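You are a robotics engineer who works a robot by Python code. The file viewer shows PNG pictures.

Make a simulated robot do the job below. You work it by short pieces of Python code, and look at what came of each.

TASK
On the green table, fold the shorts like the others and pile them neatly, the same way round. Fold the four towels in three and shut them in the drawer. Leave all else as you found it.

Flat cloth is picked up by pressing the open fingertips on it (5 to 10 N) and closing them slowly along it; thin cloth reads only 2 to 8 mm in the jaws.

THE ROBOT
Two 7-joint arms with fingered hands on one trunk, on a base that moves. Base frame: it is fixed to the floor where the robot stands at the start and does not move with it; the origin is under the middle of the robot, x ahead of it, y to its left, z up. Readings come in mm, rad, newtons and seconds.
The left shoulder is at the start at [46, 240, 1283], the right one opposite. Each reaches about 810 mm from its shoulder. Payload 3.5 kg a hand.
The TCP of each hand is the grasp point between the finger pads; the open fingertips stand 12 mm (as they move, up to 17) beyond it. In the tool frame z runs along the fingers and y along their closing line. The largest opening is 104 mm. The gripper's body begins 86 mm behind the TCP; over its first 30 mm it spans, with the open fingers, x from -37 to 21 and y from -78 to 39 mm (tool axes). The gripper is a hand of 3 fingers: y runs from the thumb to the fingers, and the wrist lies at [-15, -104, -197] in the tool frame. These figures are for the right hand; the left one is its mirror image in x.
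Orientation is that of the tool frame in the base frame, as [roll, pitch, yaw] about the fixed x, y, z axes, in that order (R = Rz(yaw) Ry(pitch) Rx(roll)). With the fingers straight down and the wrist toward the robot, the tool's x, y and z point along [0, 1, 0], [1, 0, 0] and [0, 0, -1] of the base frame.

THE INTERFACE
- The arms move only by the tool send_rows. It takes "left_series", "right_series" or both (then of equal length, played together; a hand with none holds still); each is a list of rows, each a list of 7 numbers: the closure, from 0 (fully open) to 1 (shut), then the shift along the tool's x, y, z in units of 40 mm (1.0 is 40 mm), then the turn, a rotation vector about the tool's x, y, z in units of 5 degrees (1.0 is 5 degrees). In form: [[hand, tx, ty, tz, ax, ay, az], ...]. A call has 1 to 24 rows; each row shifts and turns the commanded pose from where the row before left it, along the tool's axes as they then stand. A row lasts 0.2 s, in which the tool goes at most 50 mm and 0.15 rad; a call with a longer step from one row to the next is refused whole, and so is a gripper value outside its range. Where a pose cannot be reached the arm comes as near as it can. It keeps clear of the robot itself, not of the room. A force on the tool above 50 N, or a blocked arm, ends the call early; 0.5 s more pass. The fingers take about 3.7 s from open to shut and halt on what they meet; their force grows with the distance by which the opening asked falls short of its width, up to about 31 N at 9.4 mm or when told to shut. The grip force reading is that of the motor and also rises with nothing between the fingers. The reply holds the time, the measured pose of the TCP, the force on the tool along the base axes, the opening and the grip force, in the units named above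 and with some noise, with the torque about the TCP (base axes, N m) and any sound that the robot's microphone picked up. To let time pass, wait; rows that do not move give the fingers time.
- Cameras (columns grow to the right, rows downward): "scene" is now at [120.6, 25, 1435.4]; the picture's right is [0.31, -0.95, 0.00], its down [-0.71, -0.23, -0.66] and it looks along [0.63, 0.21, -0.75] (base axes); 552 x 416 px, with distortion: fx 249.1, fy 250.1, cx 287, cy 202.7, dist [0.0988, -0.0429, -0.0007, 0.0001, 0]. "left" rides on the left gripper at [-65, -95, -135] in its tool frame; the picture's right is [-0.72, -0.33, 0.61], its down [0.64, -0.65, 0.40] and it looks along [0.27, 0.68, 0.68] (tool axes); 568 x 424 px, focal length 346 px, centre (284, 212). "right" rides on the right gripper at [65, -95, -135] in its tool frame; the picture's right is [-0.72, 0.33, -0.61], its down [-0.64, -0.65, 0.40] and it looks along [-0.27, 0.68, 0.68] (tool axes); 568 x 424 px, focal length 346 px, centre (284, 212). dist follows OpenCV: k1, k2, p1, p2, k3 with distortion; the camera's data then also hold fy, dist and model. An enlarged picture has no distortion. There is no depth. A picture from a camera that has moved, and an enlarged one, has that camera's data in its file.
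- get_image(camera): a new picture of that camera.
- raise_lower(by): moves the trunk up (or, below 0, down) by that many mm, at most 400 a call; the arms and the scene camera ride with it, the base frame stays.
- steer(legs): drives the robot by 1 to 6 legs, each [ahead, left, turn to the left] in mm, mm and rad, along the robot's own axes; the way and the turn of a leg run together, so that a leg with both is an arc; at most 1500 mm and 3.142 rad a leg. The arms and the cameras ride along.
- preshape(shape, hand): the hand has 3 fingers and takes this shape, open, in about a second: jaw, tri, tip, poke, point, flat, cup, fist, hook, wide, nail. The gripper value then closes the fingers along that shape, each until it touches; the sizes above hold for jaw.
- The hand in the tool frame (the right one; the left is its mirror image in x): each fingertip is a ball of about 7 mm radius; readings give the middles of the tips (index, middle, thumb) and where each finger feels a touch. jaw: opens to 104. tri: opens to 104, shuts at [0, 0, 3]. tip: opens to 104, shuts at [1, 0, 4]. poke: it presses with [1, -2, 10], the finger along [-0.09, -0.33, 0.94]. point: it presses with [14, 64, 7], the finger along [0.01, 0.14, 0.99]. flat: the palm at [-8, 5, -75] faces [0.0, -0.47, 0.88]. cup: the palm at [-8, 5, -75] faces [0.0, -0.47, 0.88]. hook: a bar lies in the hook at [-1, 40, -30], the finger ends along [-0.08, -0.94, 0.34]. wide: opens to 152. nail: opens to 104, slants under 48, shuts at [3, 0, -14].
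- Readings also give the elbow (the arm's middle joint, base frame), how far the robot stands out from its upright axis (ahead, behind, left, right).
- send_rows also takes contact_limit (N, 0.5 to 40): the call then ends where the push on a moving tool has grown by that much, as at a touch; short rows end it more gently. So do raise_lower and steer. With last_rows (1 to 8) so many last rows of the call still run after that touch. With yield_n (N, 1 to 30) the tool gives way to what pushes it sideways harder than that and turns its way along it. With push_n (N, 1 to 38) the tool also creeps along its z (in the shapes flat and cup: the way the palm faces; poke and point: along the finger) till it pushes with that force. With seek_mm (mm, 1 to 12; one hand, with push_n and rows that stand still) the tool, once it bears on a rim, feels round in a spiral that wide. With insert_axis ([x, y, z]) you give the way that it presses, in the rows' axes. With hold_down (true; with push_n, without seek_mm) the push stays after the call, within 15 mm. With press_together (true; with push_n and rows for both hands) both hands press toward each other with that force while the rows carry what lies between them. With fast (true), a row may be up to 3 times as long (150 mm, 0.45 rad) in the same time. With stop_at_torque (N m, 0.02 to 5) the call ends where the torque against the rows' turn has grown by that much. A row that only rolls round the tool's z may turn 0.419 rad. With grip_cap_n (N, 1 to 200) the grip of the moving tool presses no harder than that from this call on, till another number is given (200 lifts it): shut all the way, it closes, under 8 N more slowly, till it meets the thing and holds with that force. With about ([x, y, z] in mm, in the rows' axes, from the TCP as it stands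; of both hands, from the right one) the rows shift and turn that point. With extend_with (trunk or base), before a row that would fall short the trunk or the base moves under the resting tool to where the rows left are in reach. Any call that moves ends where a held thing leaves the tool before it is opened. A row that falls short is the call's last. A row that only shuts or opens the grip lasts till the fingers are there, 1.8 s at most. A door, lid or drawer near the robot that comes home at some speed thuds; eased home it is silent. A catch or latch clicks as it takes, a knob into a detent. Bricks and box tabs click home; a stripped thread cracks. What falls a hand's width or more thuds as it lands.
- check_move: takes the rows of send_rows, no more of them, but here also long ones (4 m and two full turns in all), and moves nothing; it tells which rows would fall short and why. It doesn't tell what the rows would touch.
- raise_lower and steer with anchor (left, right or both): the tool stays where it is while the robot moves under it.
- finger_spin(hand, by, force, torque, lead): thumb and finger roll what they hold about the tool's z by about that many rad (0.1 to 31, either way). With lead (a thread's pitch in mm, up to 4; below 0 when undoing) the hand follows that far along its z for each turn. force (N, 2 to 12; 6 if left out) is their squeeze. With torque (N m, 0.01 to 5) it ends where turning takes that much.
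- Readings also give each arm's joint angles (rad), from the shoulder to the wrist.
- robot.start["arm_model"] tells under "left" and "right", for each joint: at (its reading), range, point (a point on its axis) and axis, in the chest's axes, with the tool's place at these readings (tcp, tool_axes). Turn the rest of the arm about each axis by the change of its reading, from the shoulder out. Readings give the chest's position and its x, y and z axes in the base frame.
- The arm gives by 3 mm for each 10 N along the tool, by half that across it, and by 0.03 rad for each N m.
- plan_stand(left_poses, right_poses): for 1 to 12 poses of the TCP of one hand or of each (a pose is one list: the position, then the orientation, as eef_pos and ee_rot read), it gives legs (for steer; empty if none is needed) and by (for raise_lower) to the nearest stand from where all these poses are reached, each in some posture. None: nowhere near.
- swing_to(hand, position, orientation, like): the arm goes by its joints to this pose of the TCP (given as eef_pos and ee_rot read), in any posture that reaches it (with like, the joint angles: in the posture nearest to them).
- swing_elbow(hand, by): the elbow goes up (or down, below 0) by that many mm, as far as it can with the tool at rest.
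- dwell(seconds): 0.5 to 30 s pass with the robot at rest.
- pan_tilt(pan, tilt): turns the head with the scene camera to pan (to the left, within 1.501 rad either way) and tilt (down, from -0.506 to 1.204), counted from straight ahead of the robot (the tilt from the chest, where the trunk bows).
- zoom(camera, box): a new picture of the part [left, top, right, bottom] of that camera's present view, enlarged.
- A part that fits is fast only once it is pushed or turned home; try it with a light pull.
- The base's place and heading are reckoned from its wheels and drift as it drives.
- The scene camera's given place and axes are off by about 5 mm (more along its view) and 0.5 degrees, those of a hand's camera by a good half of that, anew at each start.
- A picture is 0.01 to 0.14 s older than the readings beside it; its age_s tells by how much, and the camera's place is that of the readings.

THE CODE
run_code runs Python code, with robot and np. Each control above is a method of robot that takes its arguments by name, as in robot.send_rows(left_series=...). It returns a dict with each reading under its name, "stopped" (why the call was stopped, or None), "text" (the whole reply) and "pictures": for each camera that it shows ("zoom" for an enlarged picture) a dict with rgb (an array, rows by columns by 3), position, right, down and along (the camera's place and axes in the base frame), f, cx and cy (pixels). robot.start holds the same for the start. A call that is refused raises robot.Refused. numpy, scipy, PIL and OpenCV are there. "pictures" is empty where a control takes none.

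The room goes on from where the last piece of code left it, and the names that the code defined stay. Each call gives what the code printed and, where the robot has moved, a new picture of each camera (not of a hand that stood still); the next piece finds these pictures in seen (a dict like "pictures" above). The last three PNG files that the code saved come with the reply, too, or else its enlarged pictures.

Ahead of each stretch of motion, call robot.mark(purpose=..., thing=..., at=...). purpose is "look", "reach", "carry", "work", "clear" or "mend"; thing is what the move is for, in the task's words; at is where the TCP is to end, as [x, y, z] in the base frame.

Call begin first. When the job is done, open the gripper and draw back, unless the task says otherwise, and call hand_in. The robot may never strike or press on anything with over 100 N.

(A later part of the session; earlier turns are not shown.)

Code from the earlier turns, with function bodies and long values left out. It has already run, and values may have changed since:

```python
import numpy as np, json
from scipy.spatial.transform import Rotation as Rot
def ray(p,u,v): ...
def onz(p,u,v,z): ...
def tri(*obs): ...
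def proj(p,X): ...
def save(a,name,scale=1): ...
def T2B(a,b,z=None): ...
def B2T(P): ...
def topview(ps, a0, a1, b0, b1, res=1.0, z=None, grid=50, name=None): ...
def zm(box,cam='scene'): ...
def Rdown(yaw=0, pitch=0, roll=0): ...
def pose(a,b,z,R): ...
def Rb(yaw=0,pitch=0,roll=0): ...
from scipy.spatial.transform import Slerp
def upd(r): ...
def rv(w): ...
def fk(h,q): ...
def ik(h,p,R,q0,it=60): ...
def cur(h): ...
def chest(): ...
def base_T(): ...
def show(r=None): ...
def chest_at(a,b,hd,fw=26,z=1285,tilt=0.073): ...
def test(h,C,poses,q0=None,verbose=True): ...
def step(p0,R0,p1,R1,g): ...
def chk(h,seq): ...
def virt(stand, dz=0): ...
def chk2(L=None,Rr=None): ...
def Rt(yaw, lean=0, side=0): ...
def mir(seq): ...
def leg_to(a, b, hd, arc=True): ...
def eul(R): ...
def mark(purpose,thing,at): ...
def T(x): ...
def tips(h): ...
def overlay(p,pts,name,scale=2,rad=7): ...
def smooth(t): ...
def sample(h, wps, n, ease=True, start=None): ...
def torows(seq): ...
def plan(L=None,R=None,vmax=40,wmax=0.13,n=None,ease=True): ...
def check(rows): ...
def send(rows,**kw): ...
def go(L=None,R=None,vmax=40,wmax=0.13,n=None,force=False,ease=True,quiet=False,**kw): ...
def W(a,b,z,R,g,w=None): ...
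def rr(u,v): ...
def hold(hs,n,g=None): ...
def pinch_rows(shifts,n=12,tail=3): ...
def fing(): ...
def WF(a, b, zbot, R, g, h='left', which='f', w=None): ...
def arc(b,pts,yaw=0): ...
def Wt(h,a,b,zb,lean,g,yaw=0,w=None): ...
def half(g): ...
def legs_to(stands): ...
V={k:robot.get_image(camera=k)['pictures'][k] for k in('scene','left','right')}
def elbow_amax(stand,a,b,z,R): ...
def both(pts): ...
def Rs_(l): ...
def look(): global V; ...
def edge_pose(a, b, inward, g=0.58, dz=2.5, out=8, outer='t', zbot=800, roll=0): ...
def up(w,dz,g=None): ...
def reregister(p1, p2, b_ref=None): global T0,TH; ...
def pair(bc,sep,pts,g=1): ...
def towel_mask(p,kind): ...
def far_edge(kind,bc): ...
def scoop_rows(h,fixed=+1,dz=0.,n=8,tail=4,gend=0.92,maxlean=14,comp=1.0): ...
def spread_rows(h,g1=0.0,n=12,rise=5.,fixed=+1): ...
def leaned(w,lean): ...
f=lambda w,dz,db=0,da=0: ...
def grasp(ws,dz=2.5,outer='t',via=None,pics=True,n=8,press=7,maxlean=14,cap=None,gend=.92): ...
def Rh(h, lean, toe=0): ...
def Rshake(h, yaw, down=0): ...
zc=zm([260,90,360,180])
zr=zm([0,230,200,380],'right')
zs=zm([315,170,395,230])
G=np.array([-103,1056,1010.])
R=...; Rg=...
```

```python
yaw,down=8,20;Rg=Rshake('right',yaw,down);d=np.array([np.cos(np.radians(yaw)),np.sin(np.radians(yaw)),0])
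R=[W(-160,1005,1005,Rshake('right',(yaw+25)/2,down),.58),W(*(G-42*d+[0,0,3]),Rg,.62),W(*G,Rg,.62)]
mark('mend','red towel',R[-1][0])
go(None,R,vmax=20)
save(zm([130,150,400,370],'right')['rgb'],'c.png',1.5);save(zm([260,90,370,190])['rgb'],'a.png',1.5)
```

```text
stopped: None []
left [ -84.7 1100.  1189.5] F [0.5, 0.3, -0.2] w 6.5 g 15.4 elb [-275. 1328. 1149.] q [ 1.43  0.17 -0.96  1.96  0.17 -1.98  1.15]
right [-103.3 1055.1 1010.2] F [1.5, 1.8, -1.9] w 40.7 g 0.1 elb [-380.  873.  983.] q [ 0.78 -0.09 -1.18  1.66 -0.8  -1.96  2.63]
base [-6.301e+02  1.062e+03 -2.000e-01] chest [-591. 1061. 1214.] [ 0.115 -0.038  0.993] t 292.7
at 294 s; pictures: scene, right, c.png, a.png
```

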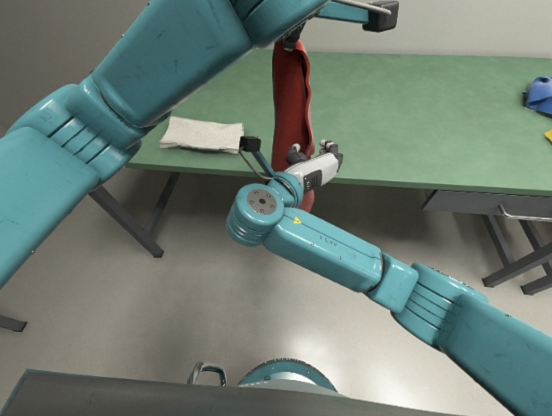

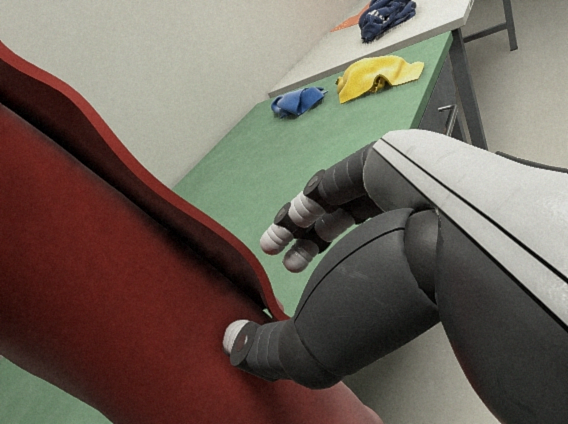

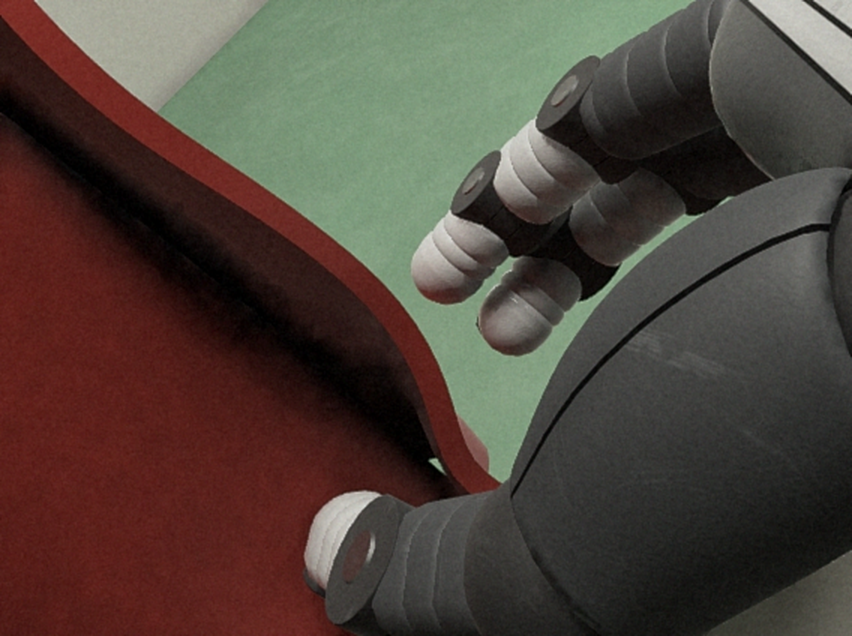

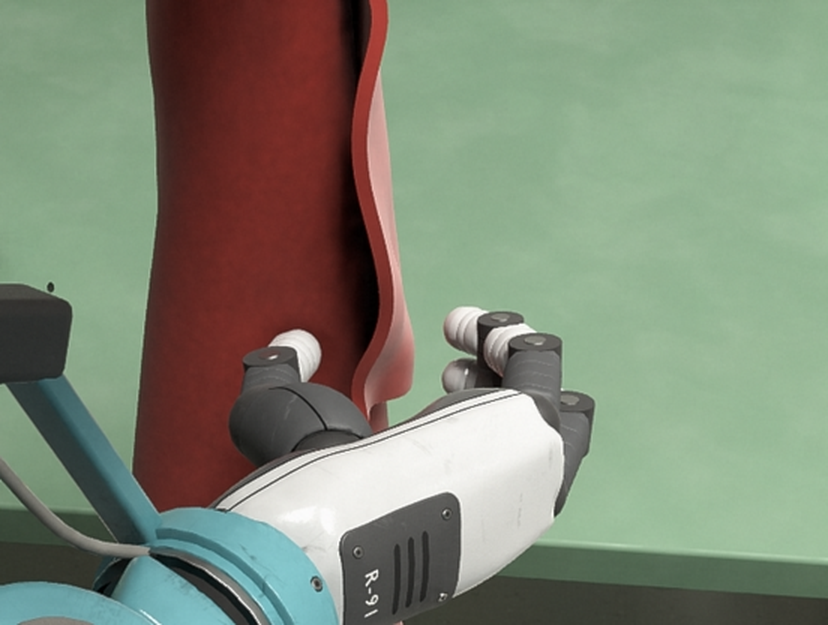

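```python
r=send({'right':[[.75,0,0,1.5/40,0,0,0],[.855,0,0,1.5/40,0,0,0],[1,0,0,0,0,0,0],[1,0,0,0,0,0,0],[1,0,0,0,0,0,0]]},grip_cap_n=16);show(r);fing()
save(zm([130,150,400,370],'right')['rgb'],'c.png',1.5)
```

```text
stopped: None []
left [ -84.7 1100.  1189.5] F [0.8, 0.4, -0.1] w 6.5 g 16.2 elb [-275. 1328. 1149.] q [ 1.43  0.17 -0.96  1.96  0.17 -1.98  1.15]
right [-100.3 1055.8 1009.6] F [1.5, 2.0, -2.0] w 0.0 g 15.9 elb [-371.  869.  991.] q [ 0.83 -0.08 -1.22  1.65 -0.73 -1.98  2.67]
base [-6.301e+02  1.062e+03 -2.000e-01] chest [-591. 1061. 1215.] [ 0.114 -0.037  0.993] t 297.7
left_fingertips: [[-5.5, 9.4, 3.7], [9.5, 9.8, 3.0], [0.7, -5.9, 0.9]]
right_fingertips: [[9.0, 1.3, 3.9], [-9.7, 2.0, 3.6], [0.4, -10.4, 4.4]]
at 298 s; pictures: scene, right, c.png
```

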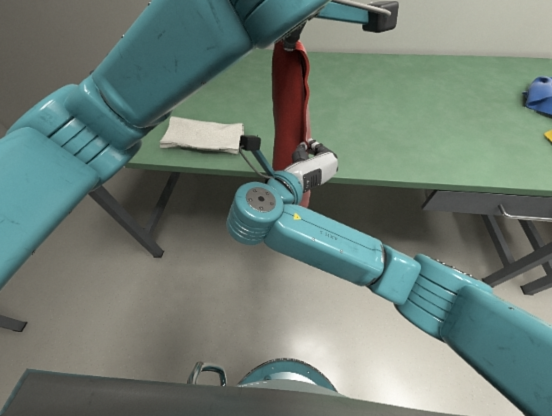

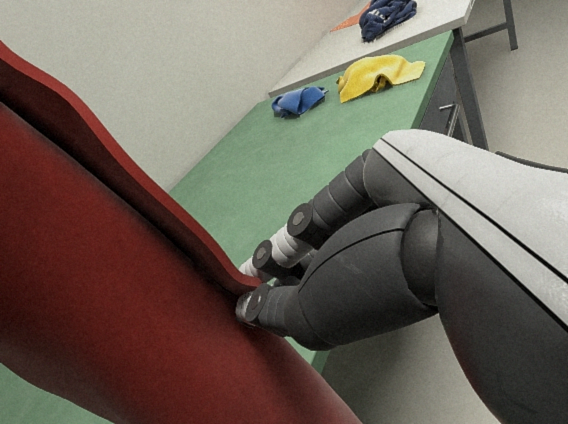

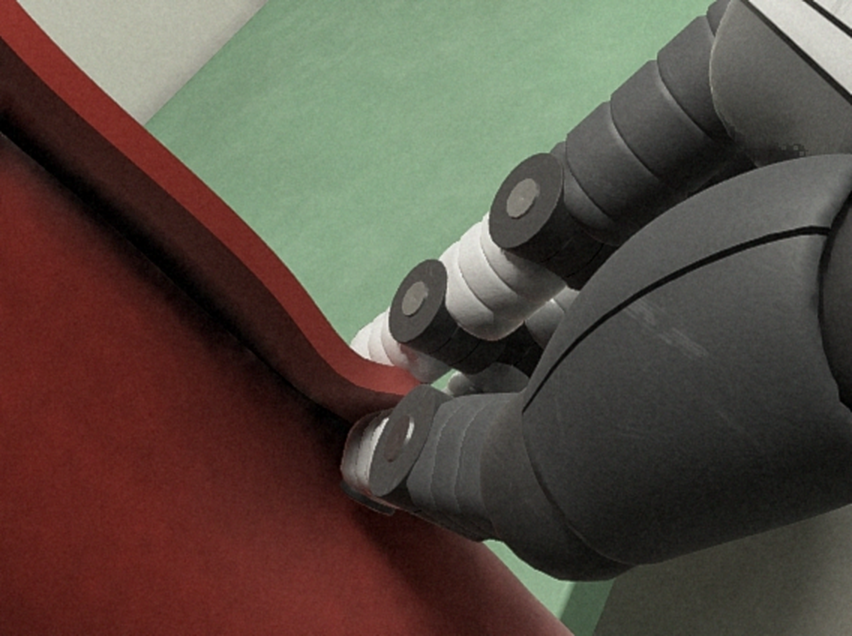

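```python
Rf=Rh('right',35,12);R0=cur('right')[1];sl=Slerp([0,1],Rot.from_matrix([R0,Rf]))
L=[W(-88,1112,1165,Rt(5,32),1,1)];R=[W(-103,1015,1010,sl(.3).as_matrix(),1,1)]
mark('mend','red towel',T2B(-120,965,1040))
go(L,R,vmax=15);fing()
save(zm([130,150,400,370],'right')['rgb'],'c.png',1.5)
```

```text
stopped: None []
left [ -87.8 1110.7 1166.1] F [0.7, 0.8, -0.1] w 6.5 g 15.8 elb [-281. 1360. 1142.] q [ 1.41  0.28 -1.04  2.06  0.19 -1.91  1.18]
right [-103.2 1015.  1009.9] F [1.7, 2.6, -1.7] w 0.0 g 16.6 elb [-374.  788.  984.] q [ 0.81  0.2  -1.23  1.94 -0.71 -1.82  2.18]
base [-6.301e+02  1.062e+03 -2.000e-01] chest [-590. 1061. 1214.] [ 0.115 -0.038  0.993] t 300.7
left_fingertips: [[-5.5, 9.4, 3.7], [9.5, 9.8, 3.0], [0.7, -5.9, 0.9]]
right_fingertips: [[9.0, 1.3, 3.9], [-9.3, 1.1, 4.6], [0.4, -10.4, 4.4]]
at 301 s; pictures: scene, right, left, c.png
```

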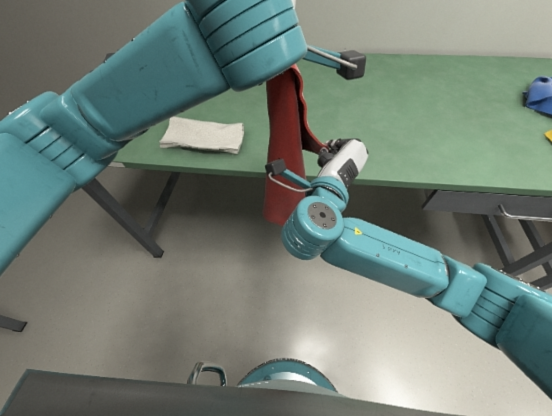

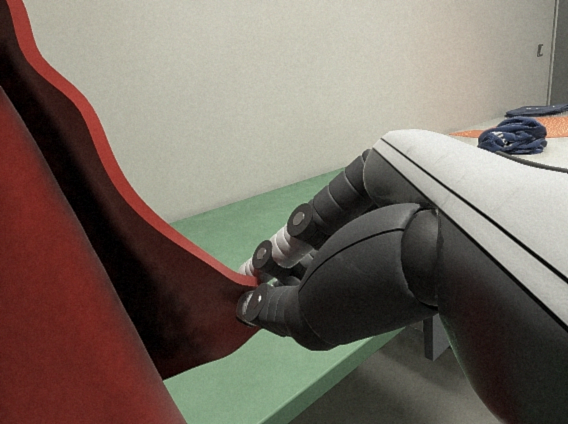

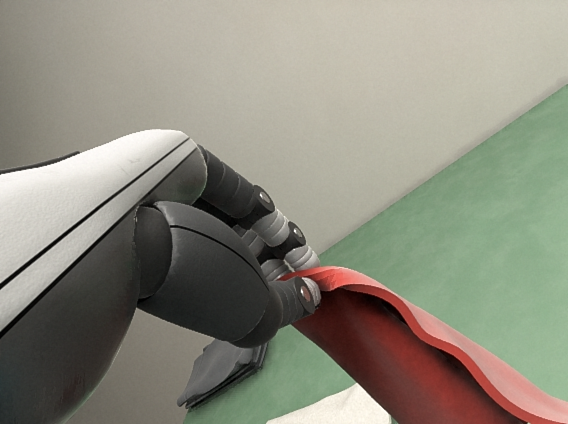

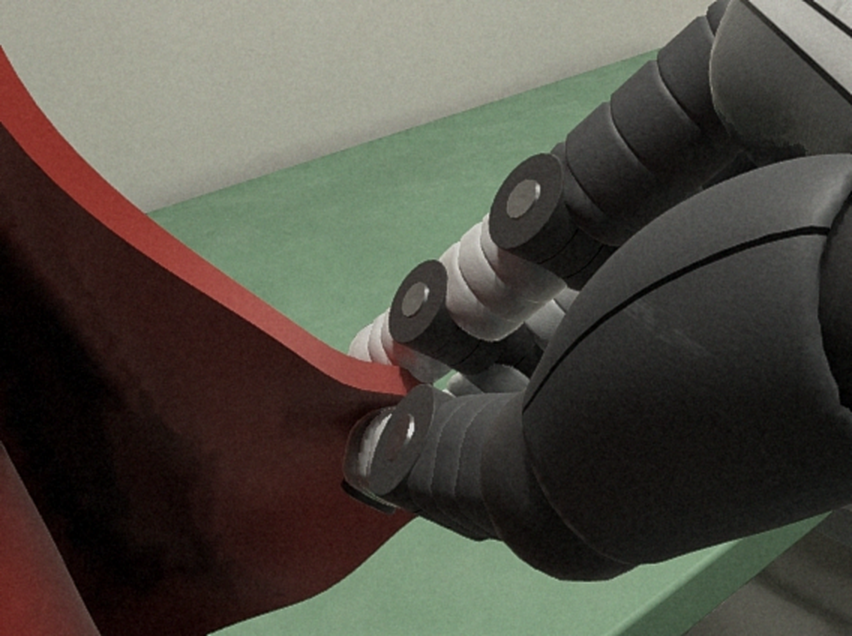

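```python
Rf=Rh('right',25,8);R0=cur('right')[1];sl=Slerp([0,1],Rot.from_matrix([R0,Rf]))
L=[W(-108,1140,1100,Rt(-2,28),1,1),W(-130,1161,1040,Rh('left',25,8),1,1)];R=[W(-115,968,1018,sl(.5).as_matrix(),1,1),W(-130,961,1040,Rf,1,1)]
go(L,R,vmax=18);fing()
save(zm([190,70,420,290])['rgb'],'a.png',2)
```

```text
stopped: None []
left [-130.5 1161.8 1040.1] F [-0.1, -0.9, 0.5] w 6.5 g 16.6 elb [-341. 1453. 1083.] q [ 1.13  0.61 -1.11  2.31  0.23 -1.64  1.12]
right [-129.9  961.1 1040.4] F [1.5, 1.8, -1.5] w 0.0 g 16.1 elb [-341.  669. 1085.] q [ 1.15  0.6  -1.13  2.3   0.23 -1.64  1.12]
base [-6.301e+02  1.062e+03 -2.000e-01] chest [-590. 1061. 1214.] [ 0.115 -0.038  0.993] t 305.1
left_fingertips: [[-5.5, 9.4, 3.7], [10.9, 8.8, 3.6], [0.7, -6.3, 0.7]]
right_fingertips: [[9.0, 1.3, 3.9], [-9.3, 1.1, 4.6], [0.0, -11.2, 3.5]]
at 305 s; pictures: scene, right, left, a.png
```

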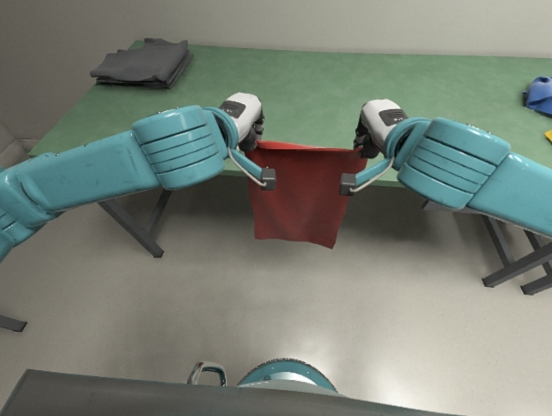

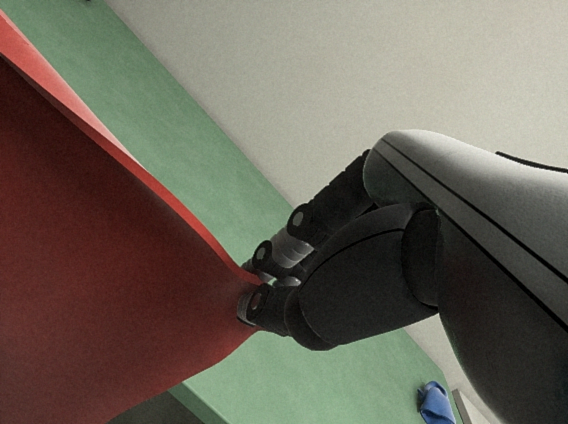

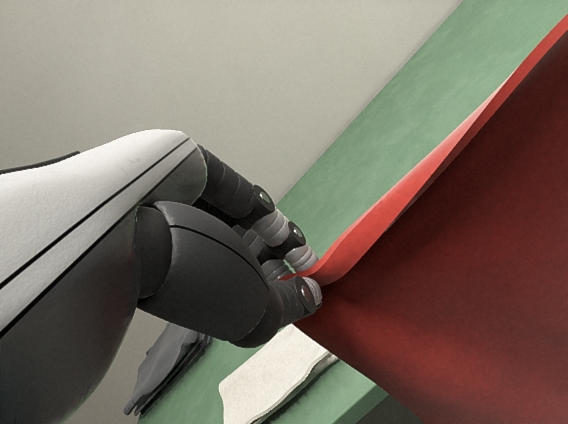

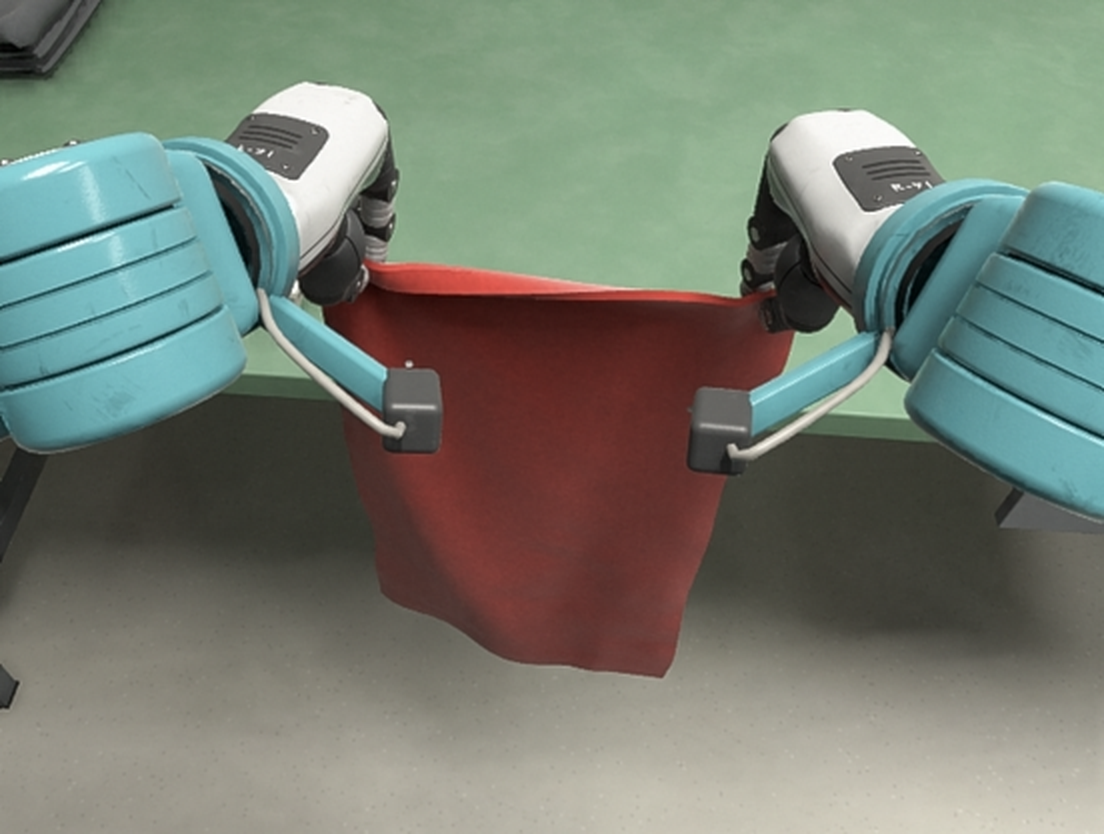

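```python
bc=1061;sep=200
def pair2(pts,dl=0,dr=0,g=1,toe=8): return [W(a+dl,bc+sep/2,z,Rh('left',l,toe),g) for a,z,l in pts],[W(a+dr,bc-sep/2,z,Rh('right',l,toe),g) for a,z,l in pts]
mark('work','red towel',T2B(335,bc+100,925))
show(robot.steer(legs=[leg_to(-295,1061,0)]))
go(*pair2([(275,985,20),(335,925,12)]),vmax=20)
look();topview([V['scene']],-50,450,860,1260,res=.6,grid=50,z=804,name='a.png');save(zm([220,130,410,330])['rgb'],'b.png',1.5)
```

```text
stopped: None []
left [ 212.8 1164.5 1040.3] F [0.1, -1.0, 0.0] w 6.5 g 16.0 elb [   0. 1452. 1083.] q [ 1.13  0.61 -1.12  2.31  0.22 -1.64  1.11]
right [ 215.5  964.  1040.2] F [1.1, 2.1, -0.9] w 0.0 g 15.8 elb [   7.  671. 1085.] q [ 1.15  0.6  -1.13  2.29  0.23 -1.64  1.12]
base [-2.8440e+02  1.0594e+03  2.0000e-01] chest [-246. 1059. 1214.] [ 0.116 -0.036  0.993] t 308.2
stopped: None []
left [ 335.1 1160.9  924.9] F [-0.8, -0.2, 0.3] w 6.1 g 15.7 elb [  18. 1407. 1071.] q [ 1.13  0.44 -1.14  1.57  0.39 -1.17  0.92]
right [335.7 960.8 924.9] F [0.4, 1.2, -0.8] w 0.0 g 15.8 elb [  23.  713. 1072.] q [ 1.14  0.45 -1.16  1.58  0.39 -1.18  0.94]
base [-2.8400e+02  1.0593e+03  2.0000e-01] chest [-246. 1059. 1214.] [ 0.116 -0.036  0.993] t 311.2
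at 311 s; pictures: scene, right, left, a.png, b.png
```

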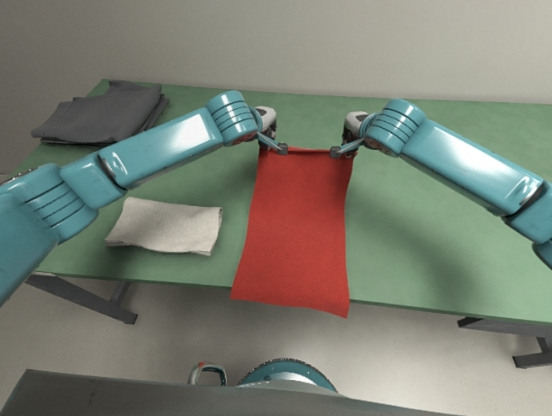

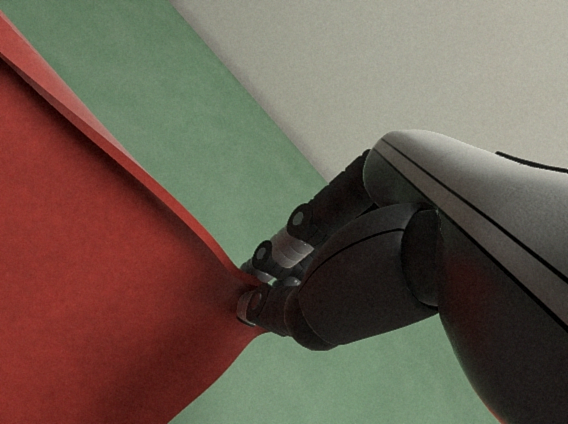

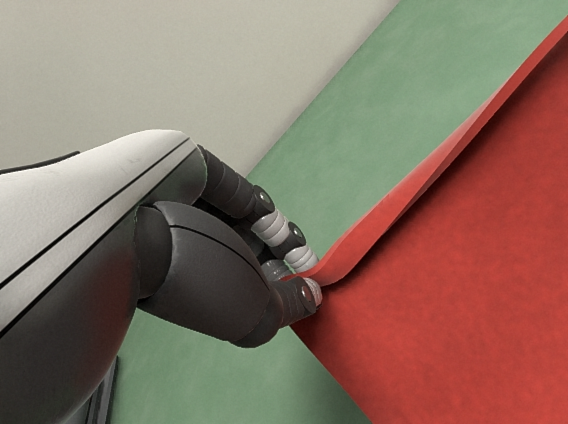

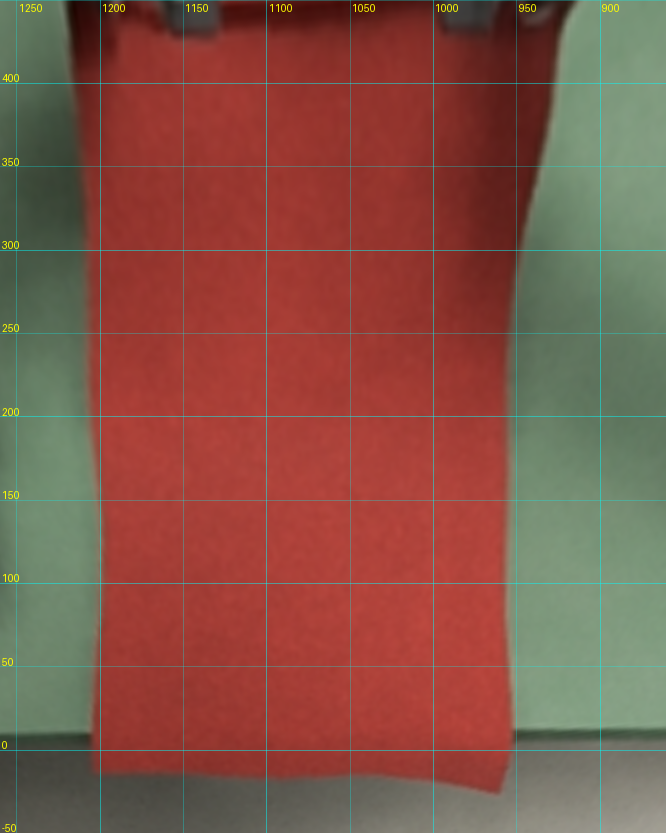

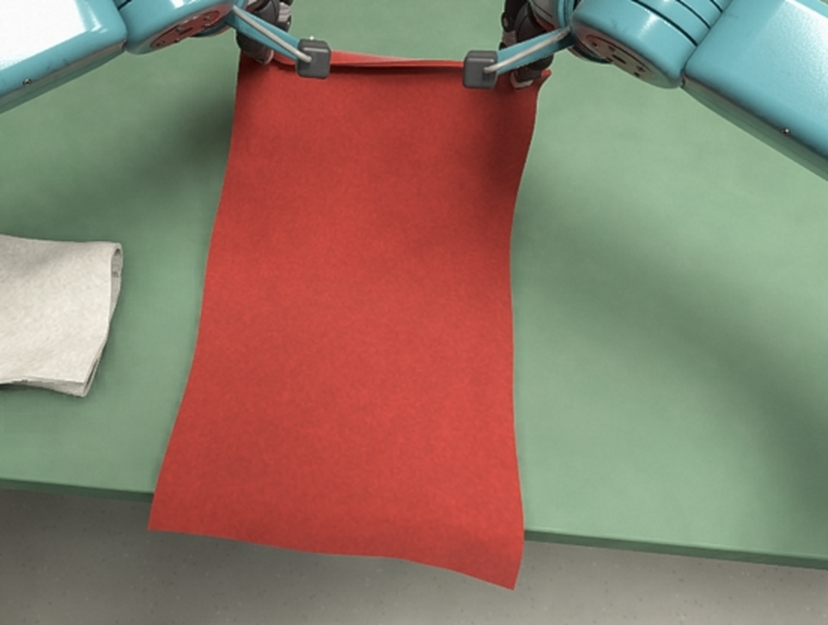

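```python
V=look()
print(V.keys())
```

```text
dict_keys(['scene', 'left', 'right'])
at 311 s; pictures: none, as the robot has not moved
```

```python
save(V['scene']['rgb'],'a.png',2)
topview([V['scene']],-100,600,700,1600,res=1,z=804,name='b.png')
print(B2T(cur('left')[0]),B2T(cur('right')[0]),base_T())
```

```text
[ 335.14236545 1160.94598017  924.9       ] [335.65590156 960.78887618 924.9       ] (np.float64(-283.9682380312371), np.float64(1059.2889555474833), np.float64(0.24079866885061954))
at 311 s; pictures: a.png, b.png
```

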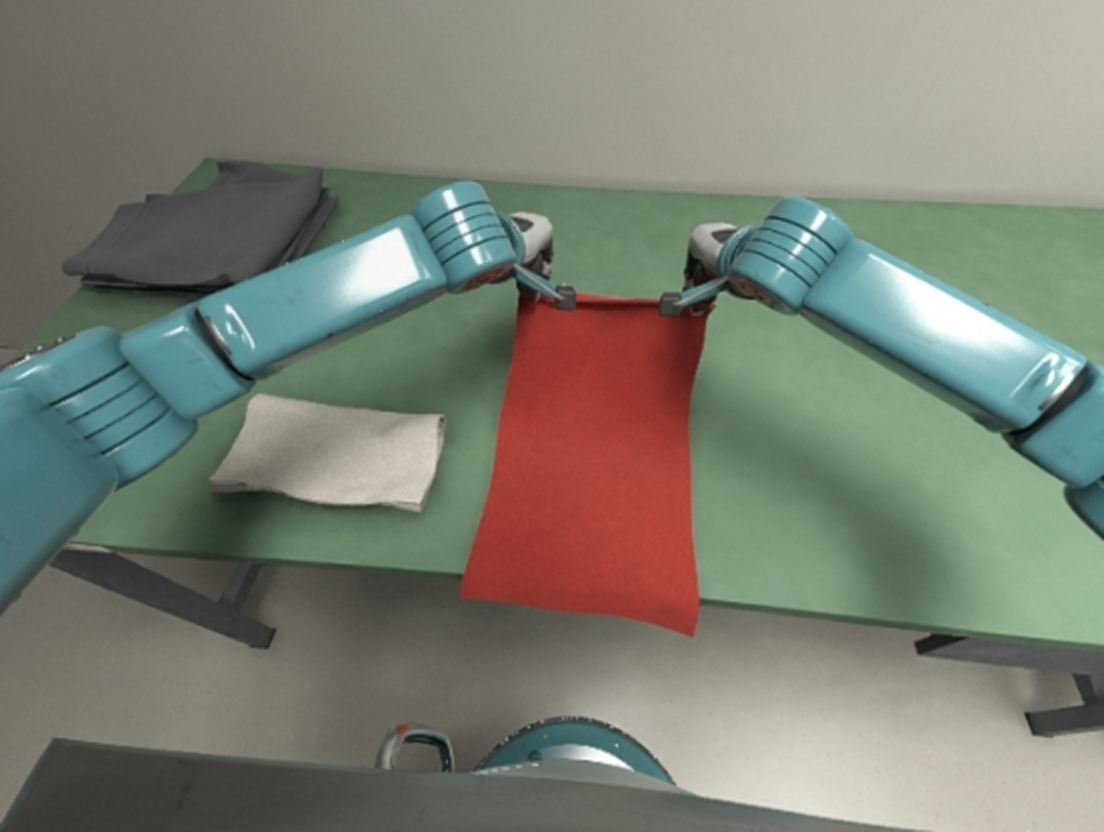

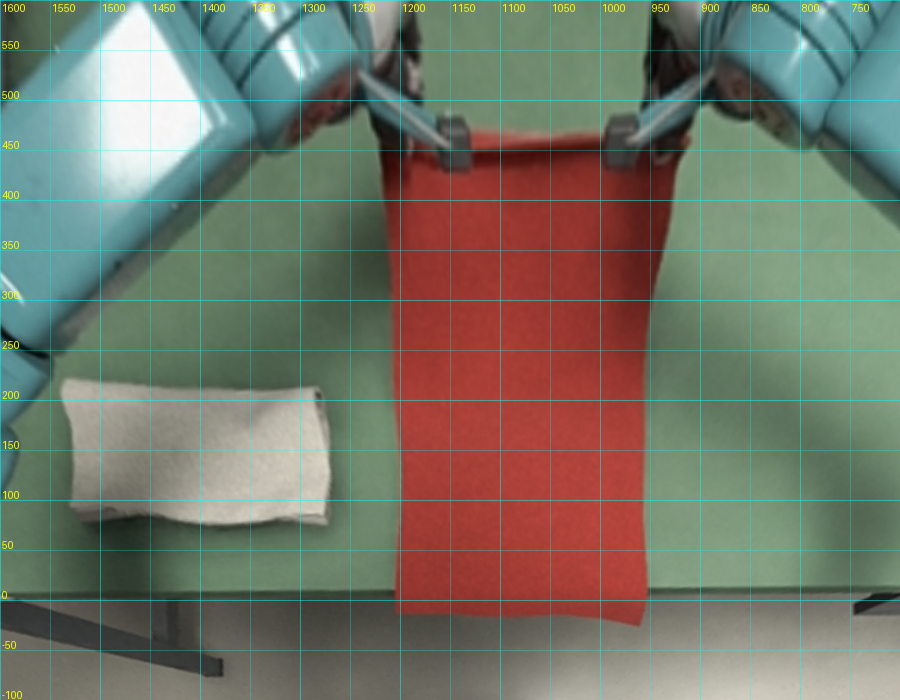

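```python
L,Rr=pair2([(392,925,22)],dl=0,dr=8)
L=[(w[0]+ (T2B(0,6,0)-T2B(0,0,0)),w[1],w[2]) for w in L];Rr=[(w[0]+ (T2B(0,6,0)-T2B(0,0,0)),w[1],w[2]) for w in Rr]
print(check(plan(L,Rr,25)))
mark('work','red towel',L[-1][0])
go(L,Rr,vmax=20)
look();topview([V['scene']],-100,600,700,1600,res=1,z=804,name='a.png')
save(V['left']['rgb'],'b.png',1.5);save(V['right']['rgb'],'c.png',1.5)
```

```text
every row is in reach
stopped: None []
left [ 392.1 1166.7  925.4] F [-0.5, -0.1, 0.0] w 6.1 g 16.2 elb [  23. 1390. 1066.] q [ 1.12  0.38 -1.14  1.38  0.21 -0.95  0.94]
right [400.  967.2 926. ] F [0.5, 1.7, -1.8] w 0.0 g 15.6 elb [  32.  741. 1071.] q [ 1.15  0.35 -1.18  1.33  0.21 -0.94  0.98]
base [-2.8390e+02  1.0593e+03  2.0000e-01] chest [-246. 1059. 1214.] [ 0.116 -0.036  0.993] t 312.5
at 313 s; pictures: scene, right, left, a.png, b.png, c.png
```

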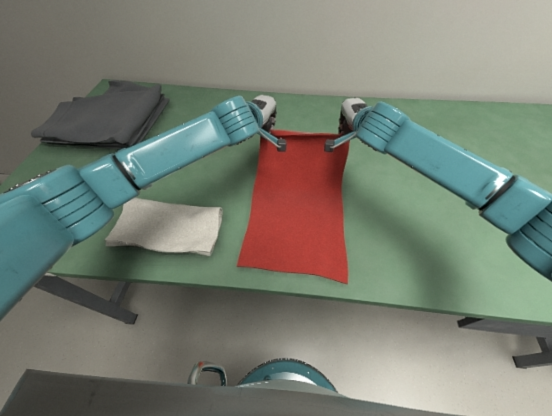

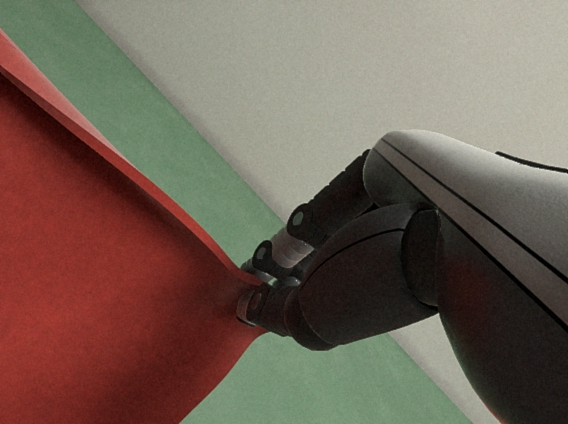

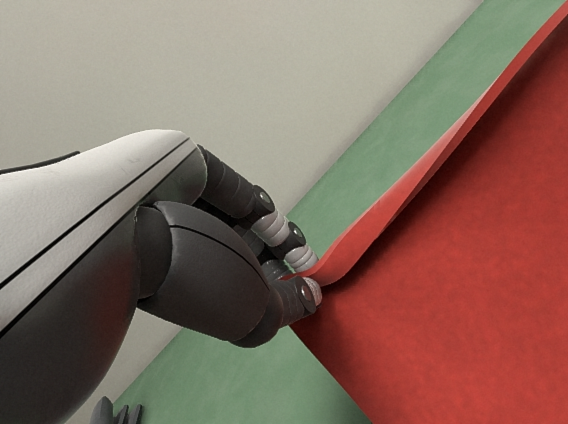

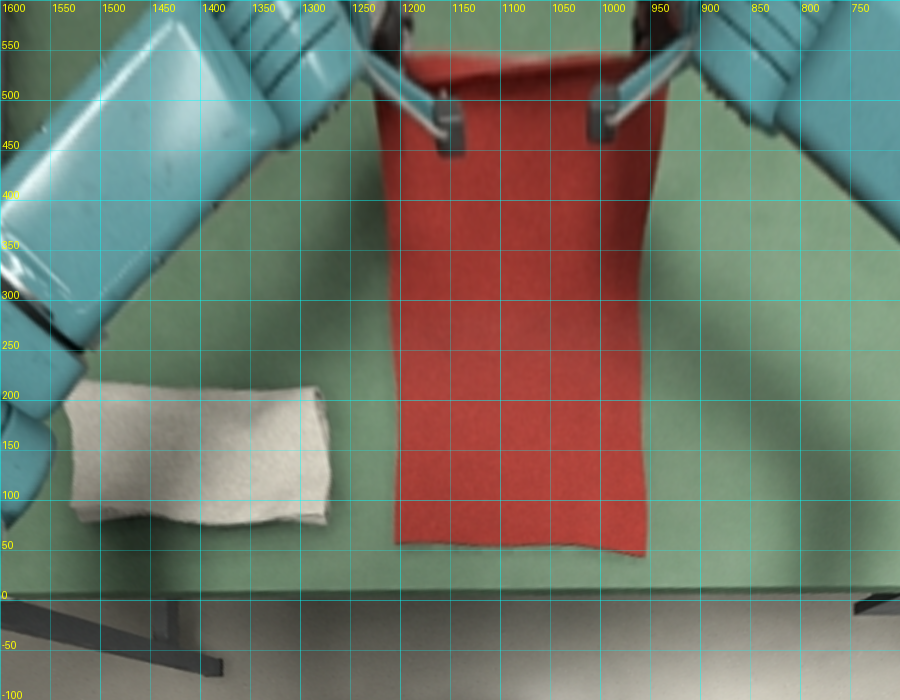

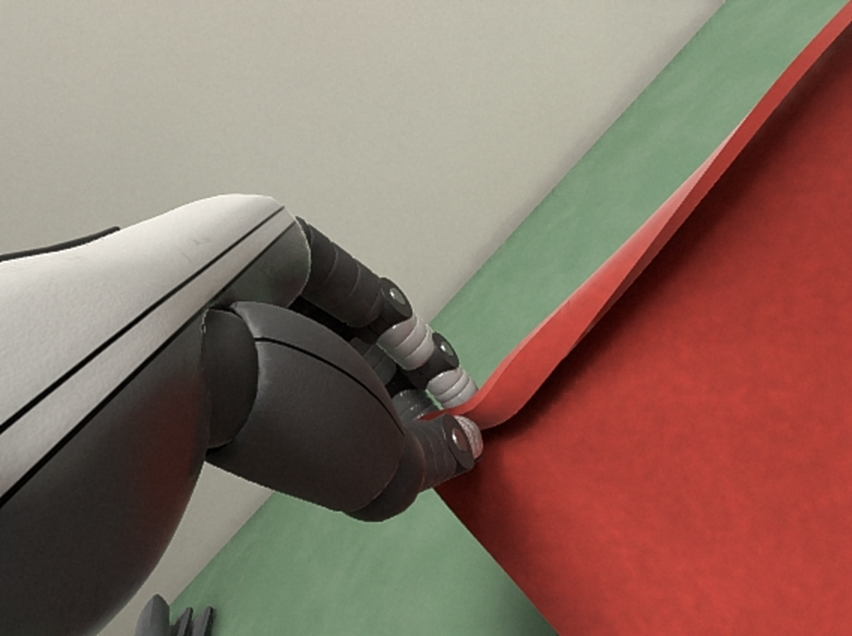

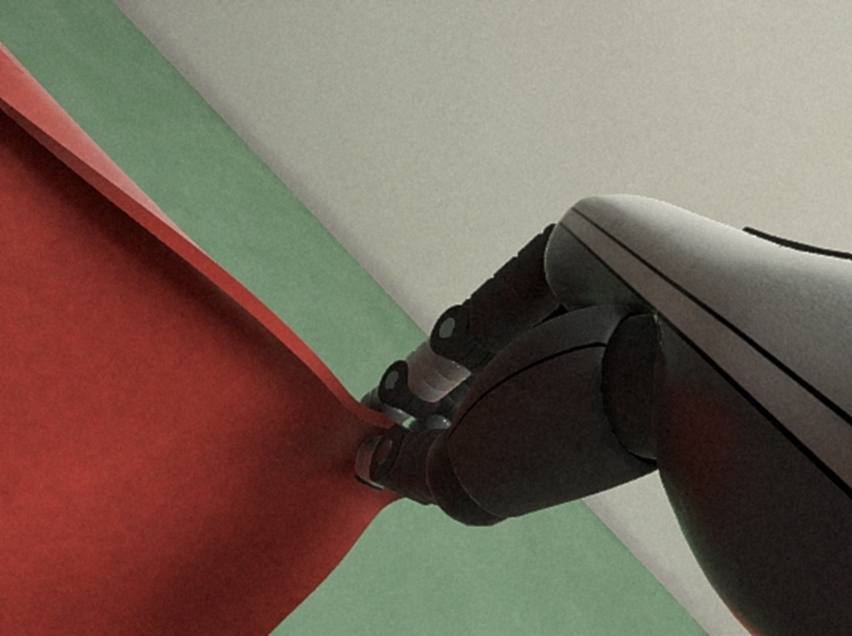

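```python
bc=1073;sep=200
mark('work','red towel',T2B(215,bc+100,826))
show(robot.steer(legs=[leg_to(-334,1063,0.2)]))
L,Rr=pair2([(295,900,20),(250,862,20),(218,828,18)],dl=2,dr=-4)
print(check(plan(L,Rr,25)))
go(L,Rr,vmax=22)
look();topview([V['scene']],-50,500,800,1400,res=.7,z=806,name='a.png')
save(V['left']['rgb'],'b.png',1.5);save(V['right']['rgb'],'c.png',1.5)
```

```text
stopped: None []
left [ 341.1 1170.4  925.8] F [-0.1, -0.6, -0.1] w 6.1 g 15.6 elb [ -28. 1393. 1066.] q [ 1.12  0.38 -1.14  1.38  0.21 -0.95  0.94]
right [348.4 970.9 925.9] F [0.0, 1.5, -0.4] w 0.0 g 16.1 elb [ -18.  744. 1071.] q [ 1.15  0.35 -1.18  1.33  0.2  -0.94  0.98]
base [-339.8 1061.7    0. ] chest [-297. 1062. 1214.] [ 0.115 -0.036  0.993] t 314.0
every row is in reach
stopped: None []
left [ 219.5 1172.3  827.7] F [-0.1, 0.1, 0.6] w 6.1 g 16.5 elb [ -96. 1433. 1007.] q [ 0.81  0.53 -1.18  1.72 -0.04 -1.05  1.14]
right [213.5 972.9 827.5] F [1.1, 1.5, -0.1] w 0.0 g 15.7 elb [ -85.  703. 1009.] q [ 0.84  0.5  -1.24  1.73 -0.06 -1.12  1.19]
base [-340.  1061.7    0. ] chest [-297. 1062. 1214.] [ 0.115 -0.036  0.993] t 316.6
at 317 s; pictures: scene, right, left, a.png, b.png, c.png
```

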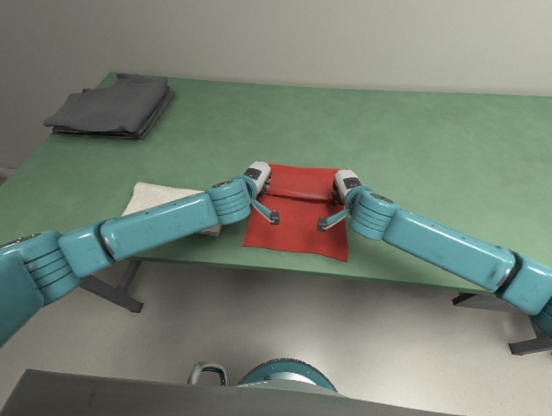

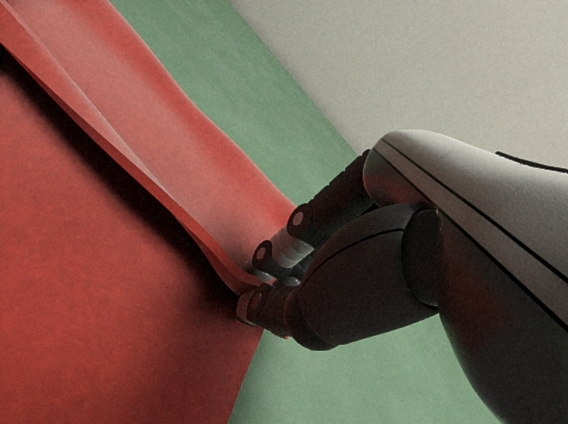

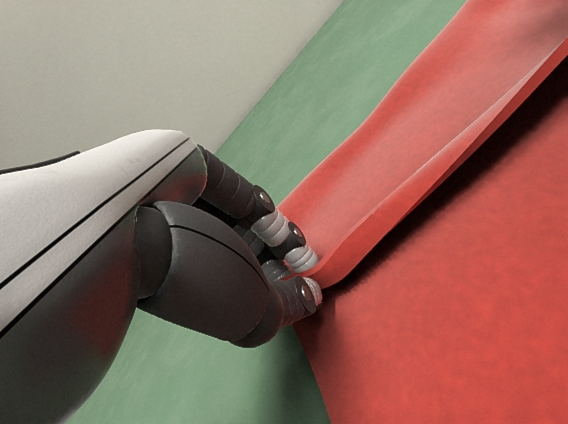

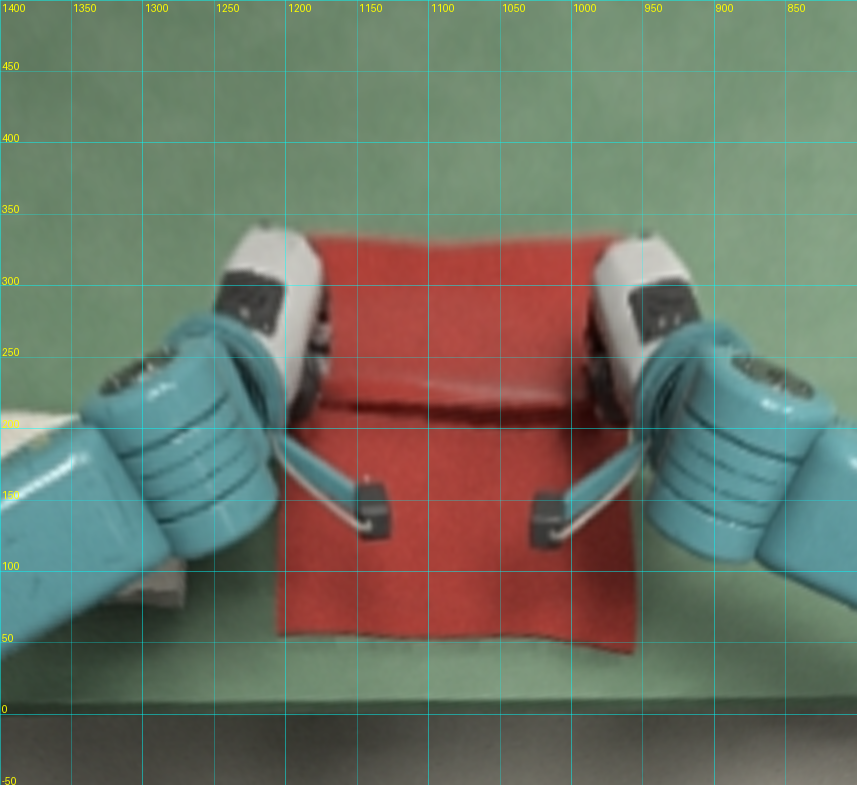

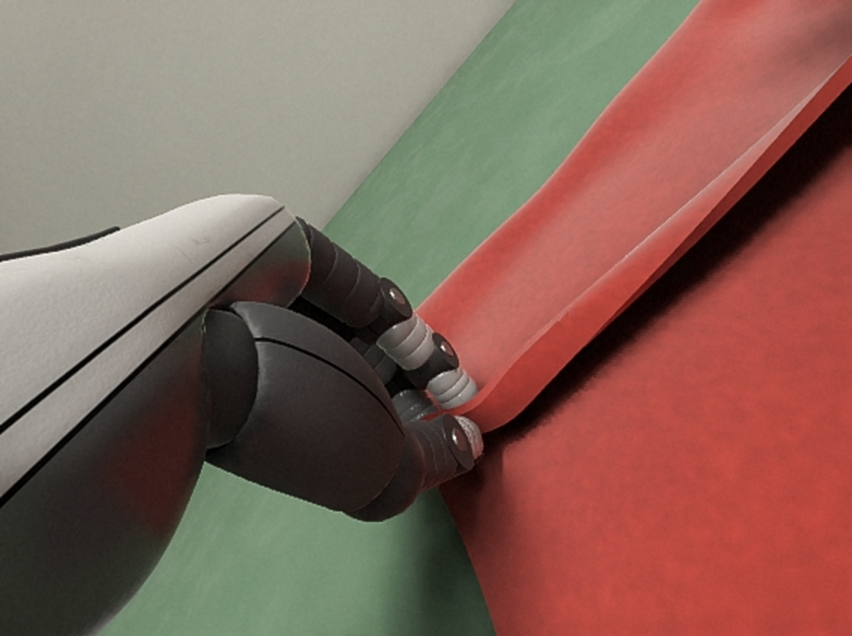

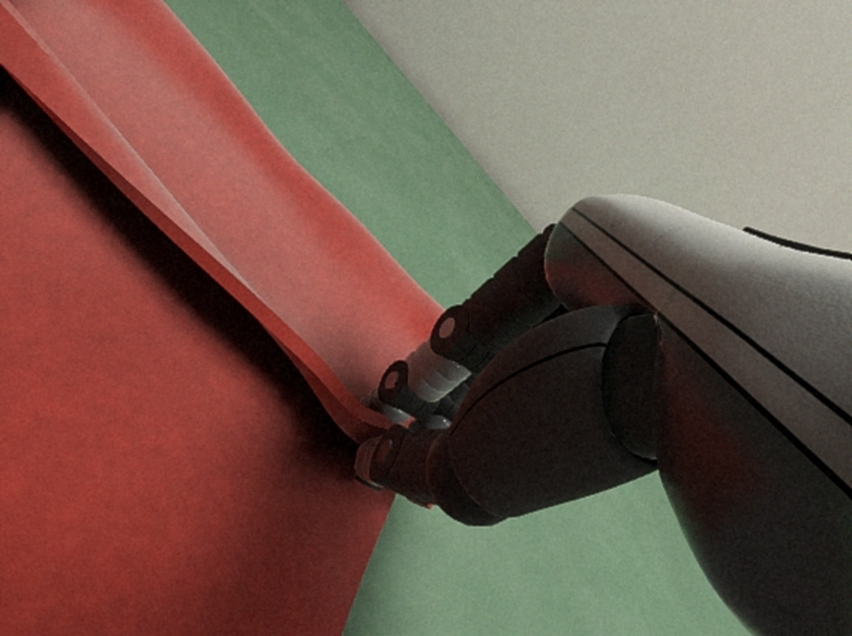

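```python
mark('clear','red towel',T2B(190,1173,865))
pl,Rl=cur('left');pr,Rr_=cur('right')
def sh(p,da,db,dz): return p+T2B(da,db,dz)-T2B(0,0,0)
rows={'left':torows([(pl,Rl,1)]+[(sh(pl,-1.5*i,0,1.2*i),Rl,1-.3*i/6) for i in range(1,7)]),
      'right':torows([(pr,Rr_,1)]+[(sh(pr,-1.5*i,0,1.2*i),Rr_,1-.3*i/6) for i in range(1,7)])}
print(np.round(rows['left'],2))
ws={'left':edge_pose(52,1175,0,g=.58,dz=2),'right':edge_pose(44,975,0,g=.58,dz=2)}
print(chk2([(up(ws['left'],45)[0],ws['left'][1]),ws['left'][:2]],[(up(ws['right'],45)[0],ws['right'][1]),ws['right'][:2]]))
send(rows)
go([W(195,1173,858,Rh('left',14,6),.62),up(ws['left'],50)],[W(190,973,858,Rh('right',14,6),.62),up(ws['right'],50)],vmax=30)
look();topview([V['scene']],-50,500,800,1400,res=.7,z=806,name='a.png')
topview([V['left']],0,400,900,1300,res=.5,z=804,name='b.png');topview([V['right']],0,400,850,1250,res=.5,z=804,name='c.png')
```

```text
[[ 0.95 -0.   -0.03 -0.04  0.    0.    0.  ]
 [ 0.9  -0.   -0.03 -0.04  0.    0.    0.  ]
 [ 0.85 -0.   -0.03 -0.04  0.    0.    0.  ]
 [ 0.8  -0.   -0.03 -0.04  0.    0.    0.  ]
 [ 0.75 -0.   -0.03 -0.04  0.    0.    0.  ]
 [ 0.7  -0.   -0.03 -0.04  0.    0.    0.  ]]
every row is in reach
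stopped: None []
left [  73.9 1175.   863.9] F [-0.1, 0.0, 0.1] w 42.6 g 0.1 elb [-116. 1452. 1004.] q [ 0.74  0.6  -1.16  2.23  0.18 -1.65  1.24]
right [ 65.9 974.6 863.8] F [0.7, 0.3, -0.4] w 41.4 g 0.0 elb [-103.  691.  999.] q [ 0.76  0.54 -1.22  2.22  0.15 -1.7   1.29]
base [-340.  1061.7    0. ] chest [-297. 1062. 1214.] [ 0.116 -0.036  0.993] t 320.0
at 320 s; pictures: scene, right, left, a.png, b.png, c.png
```

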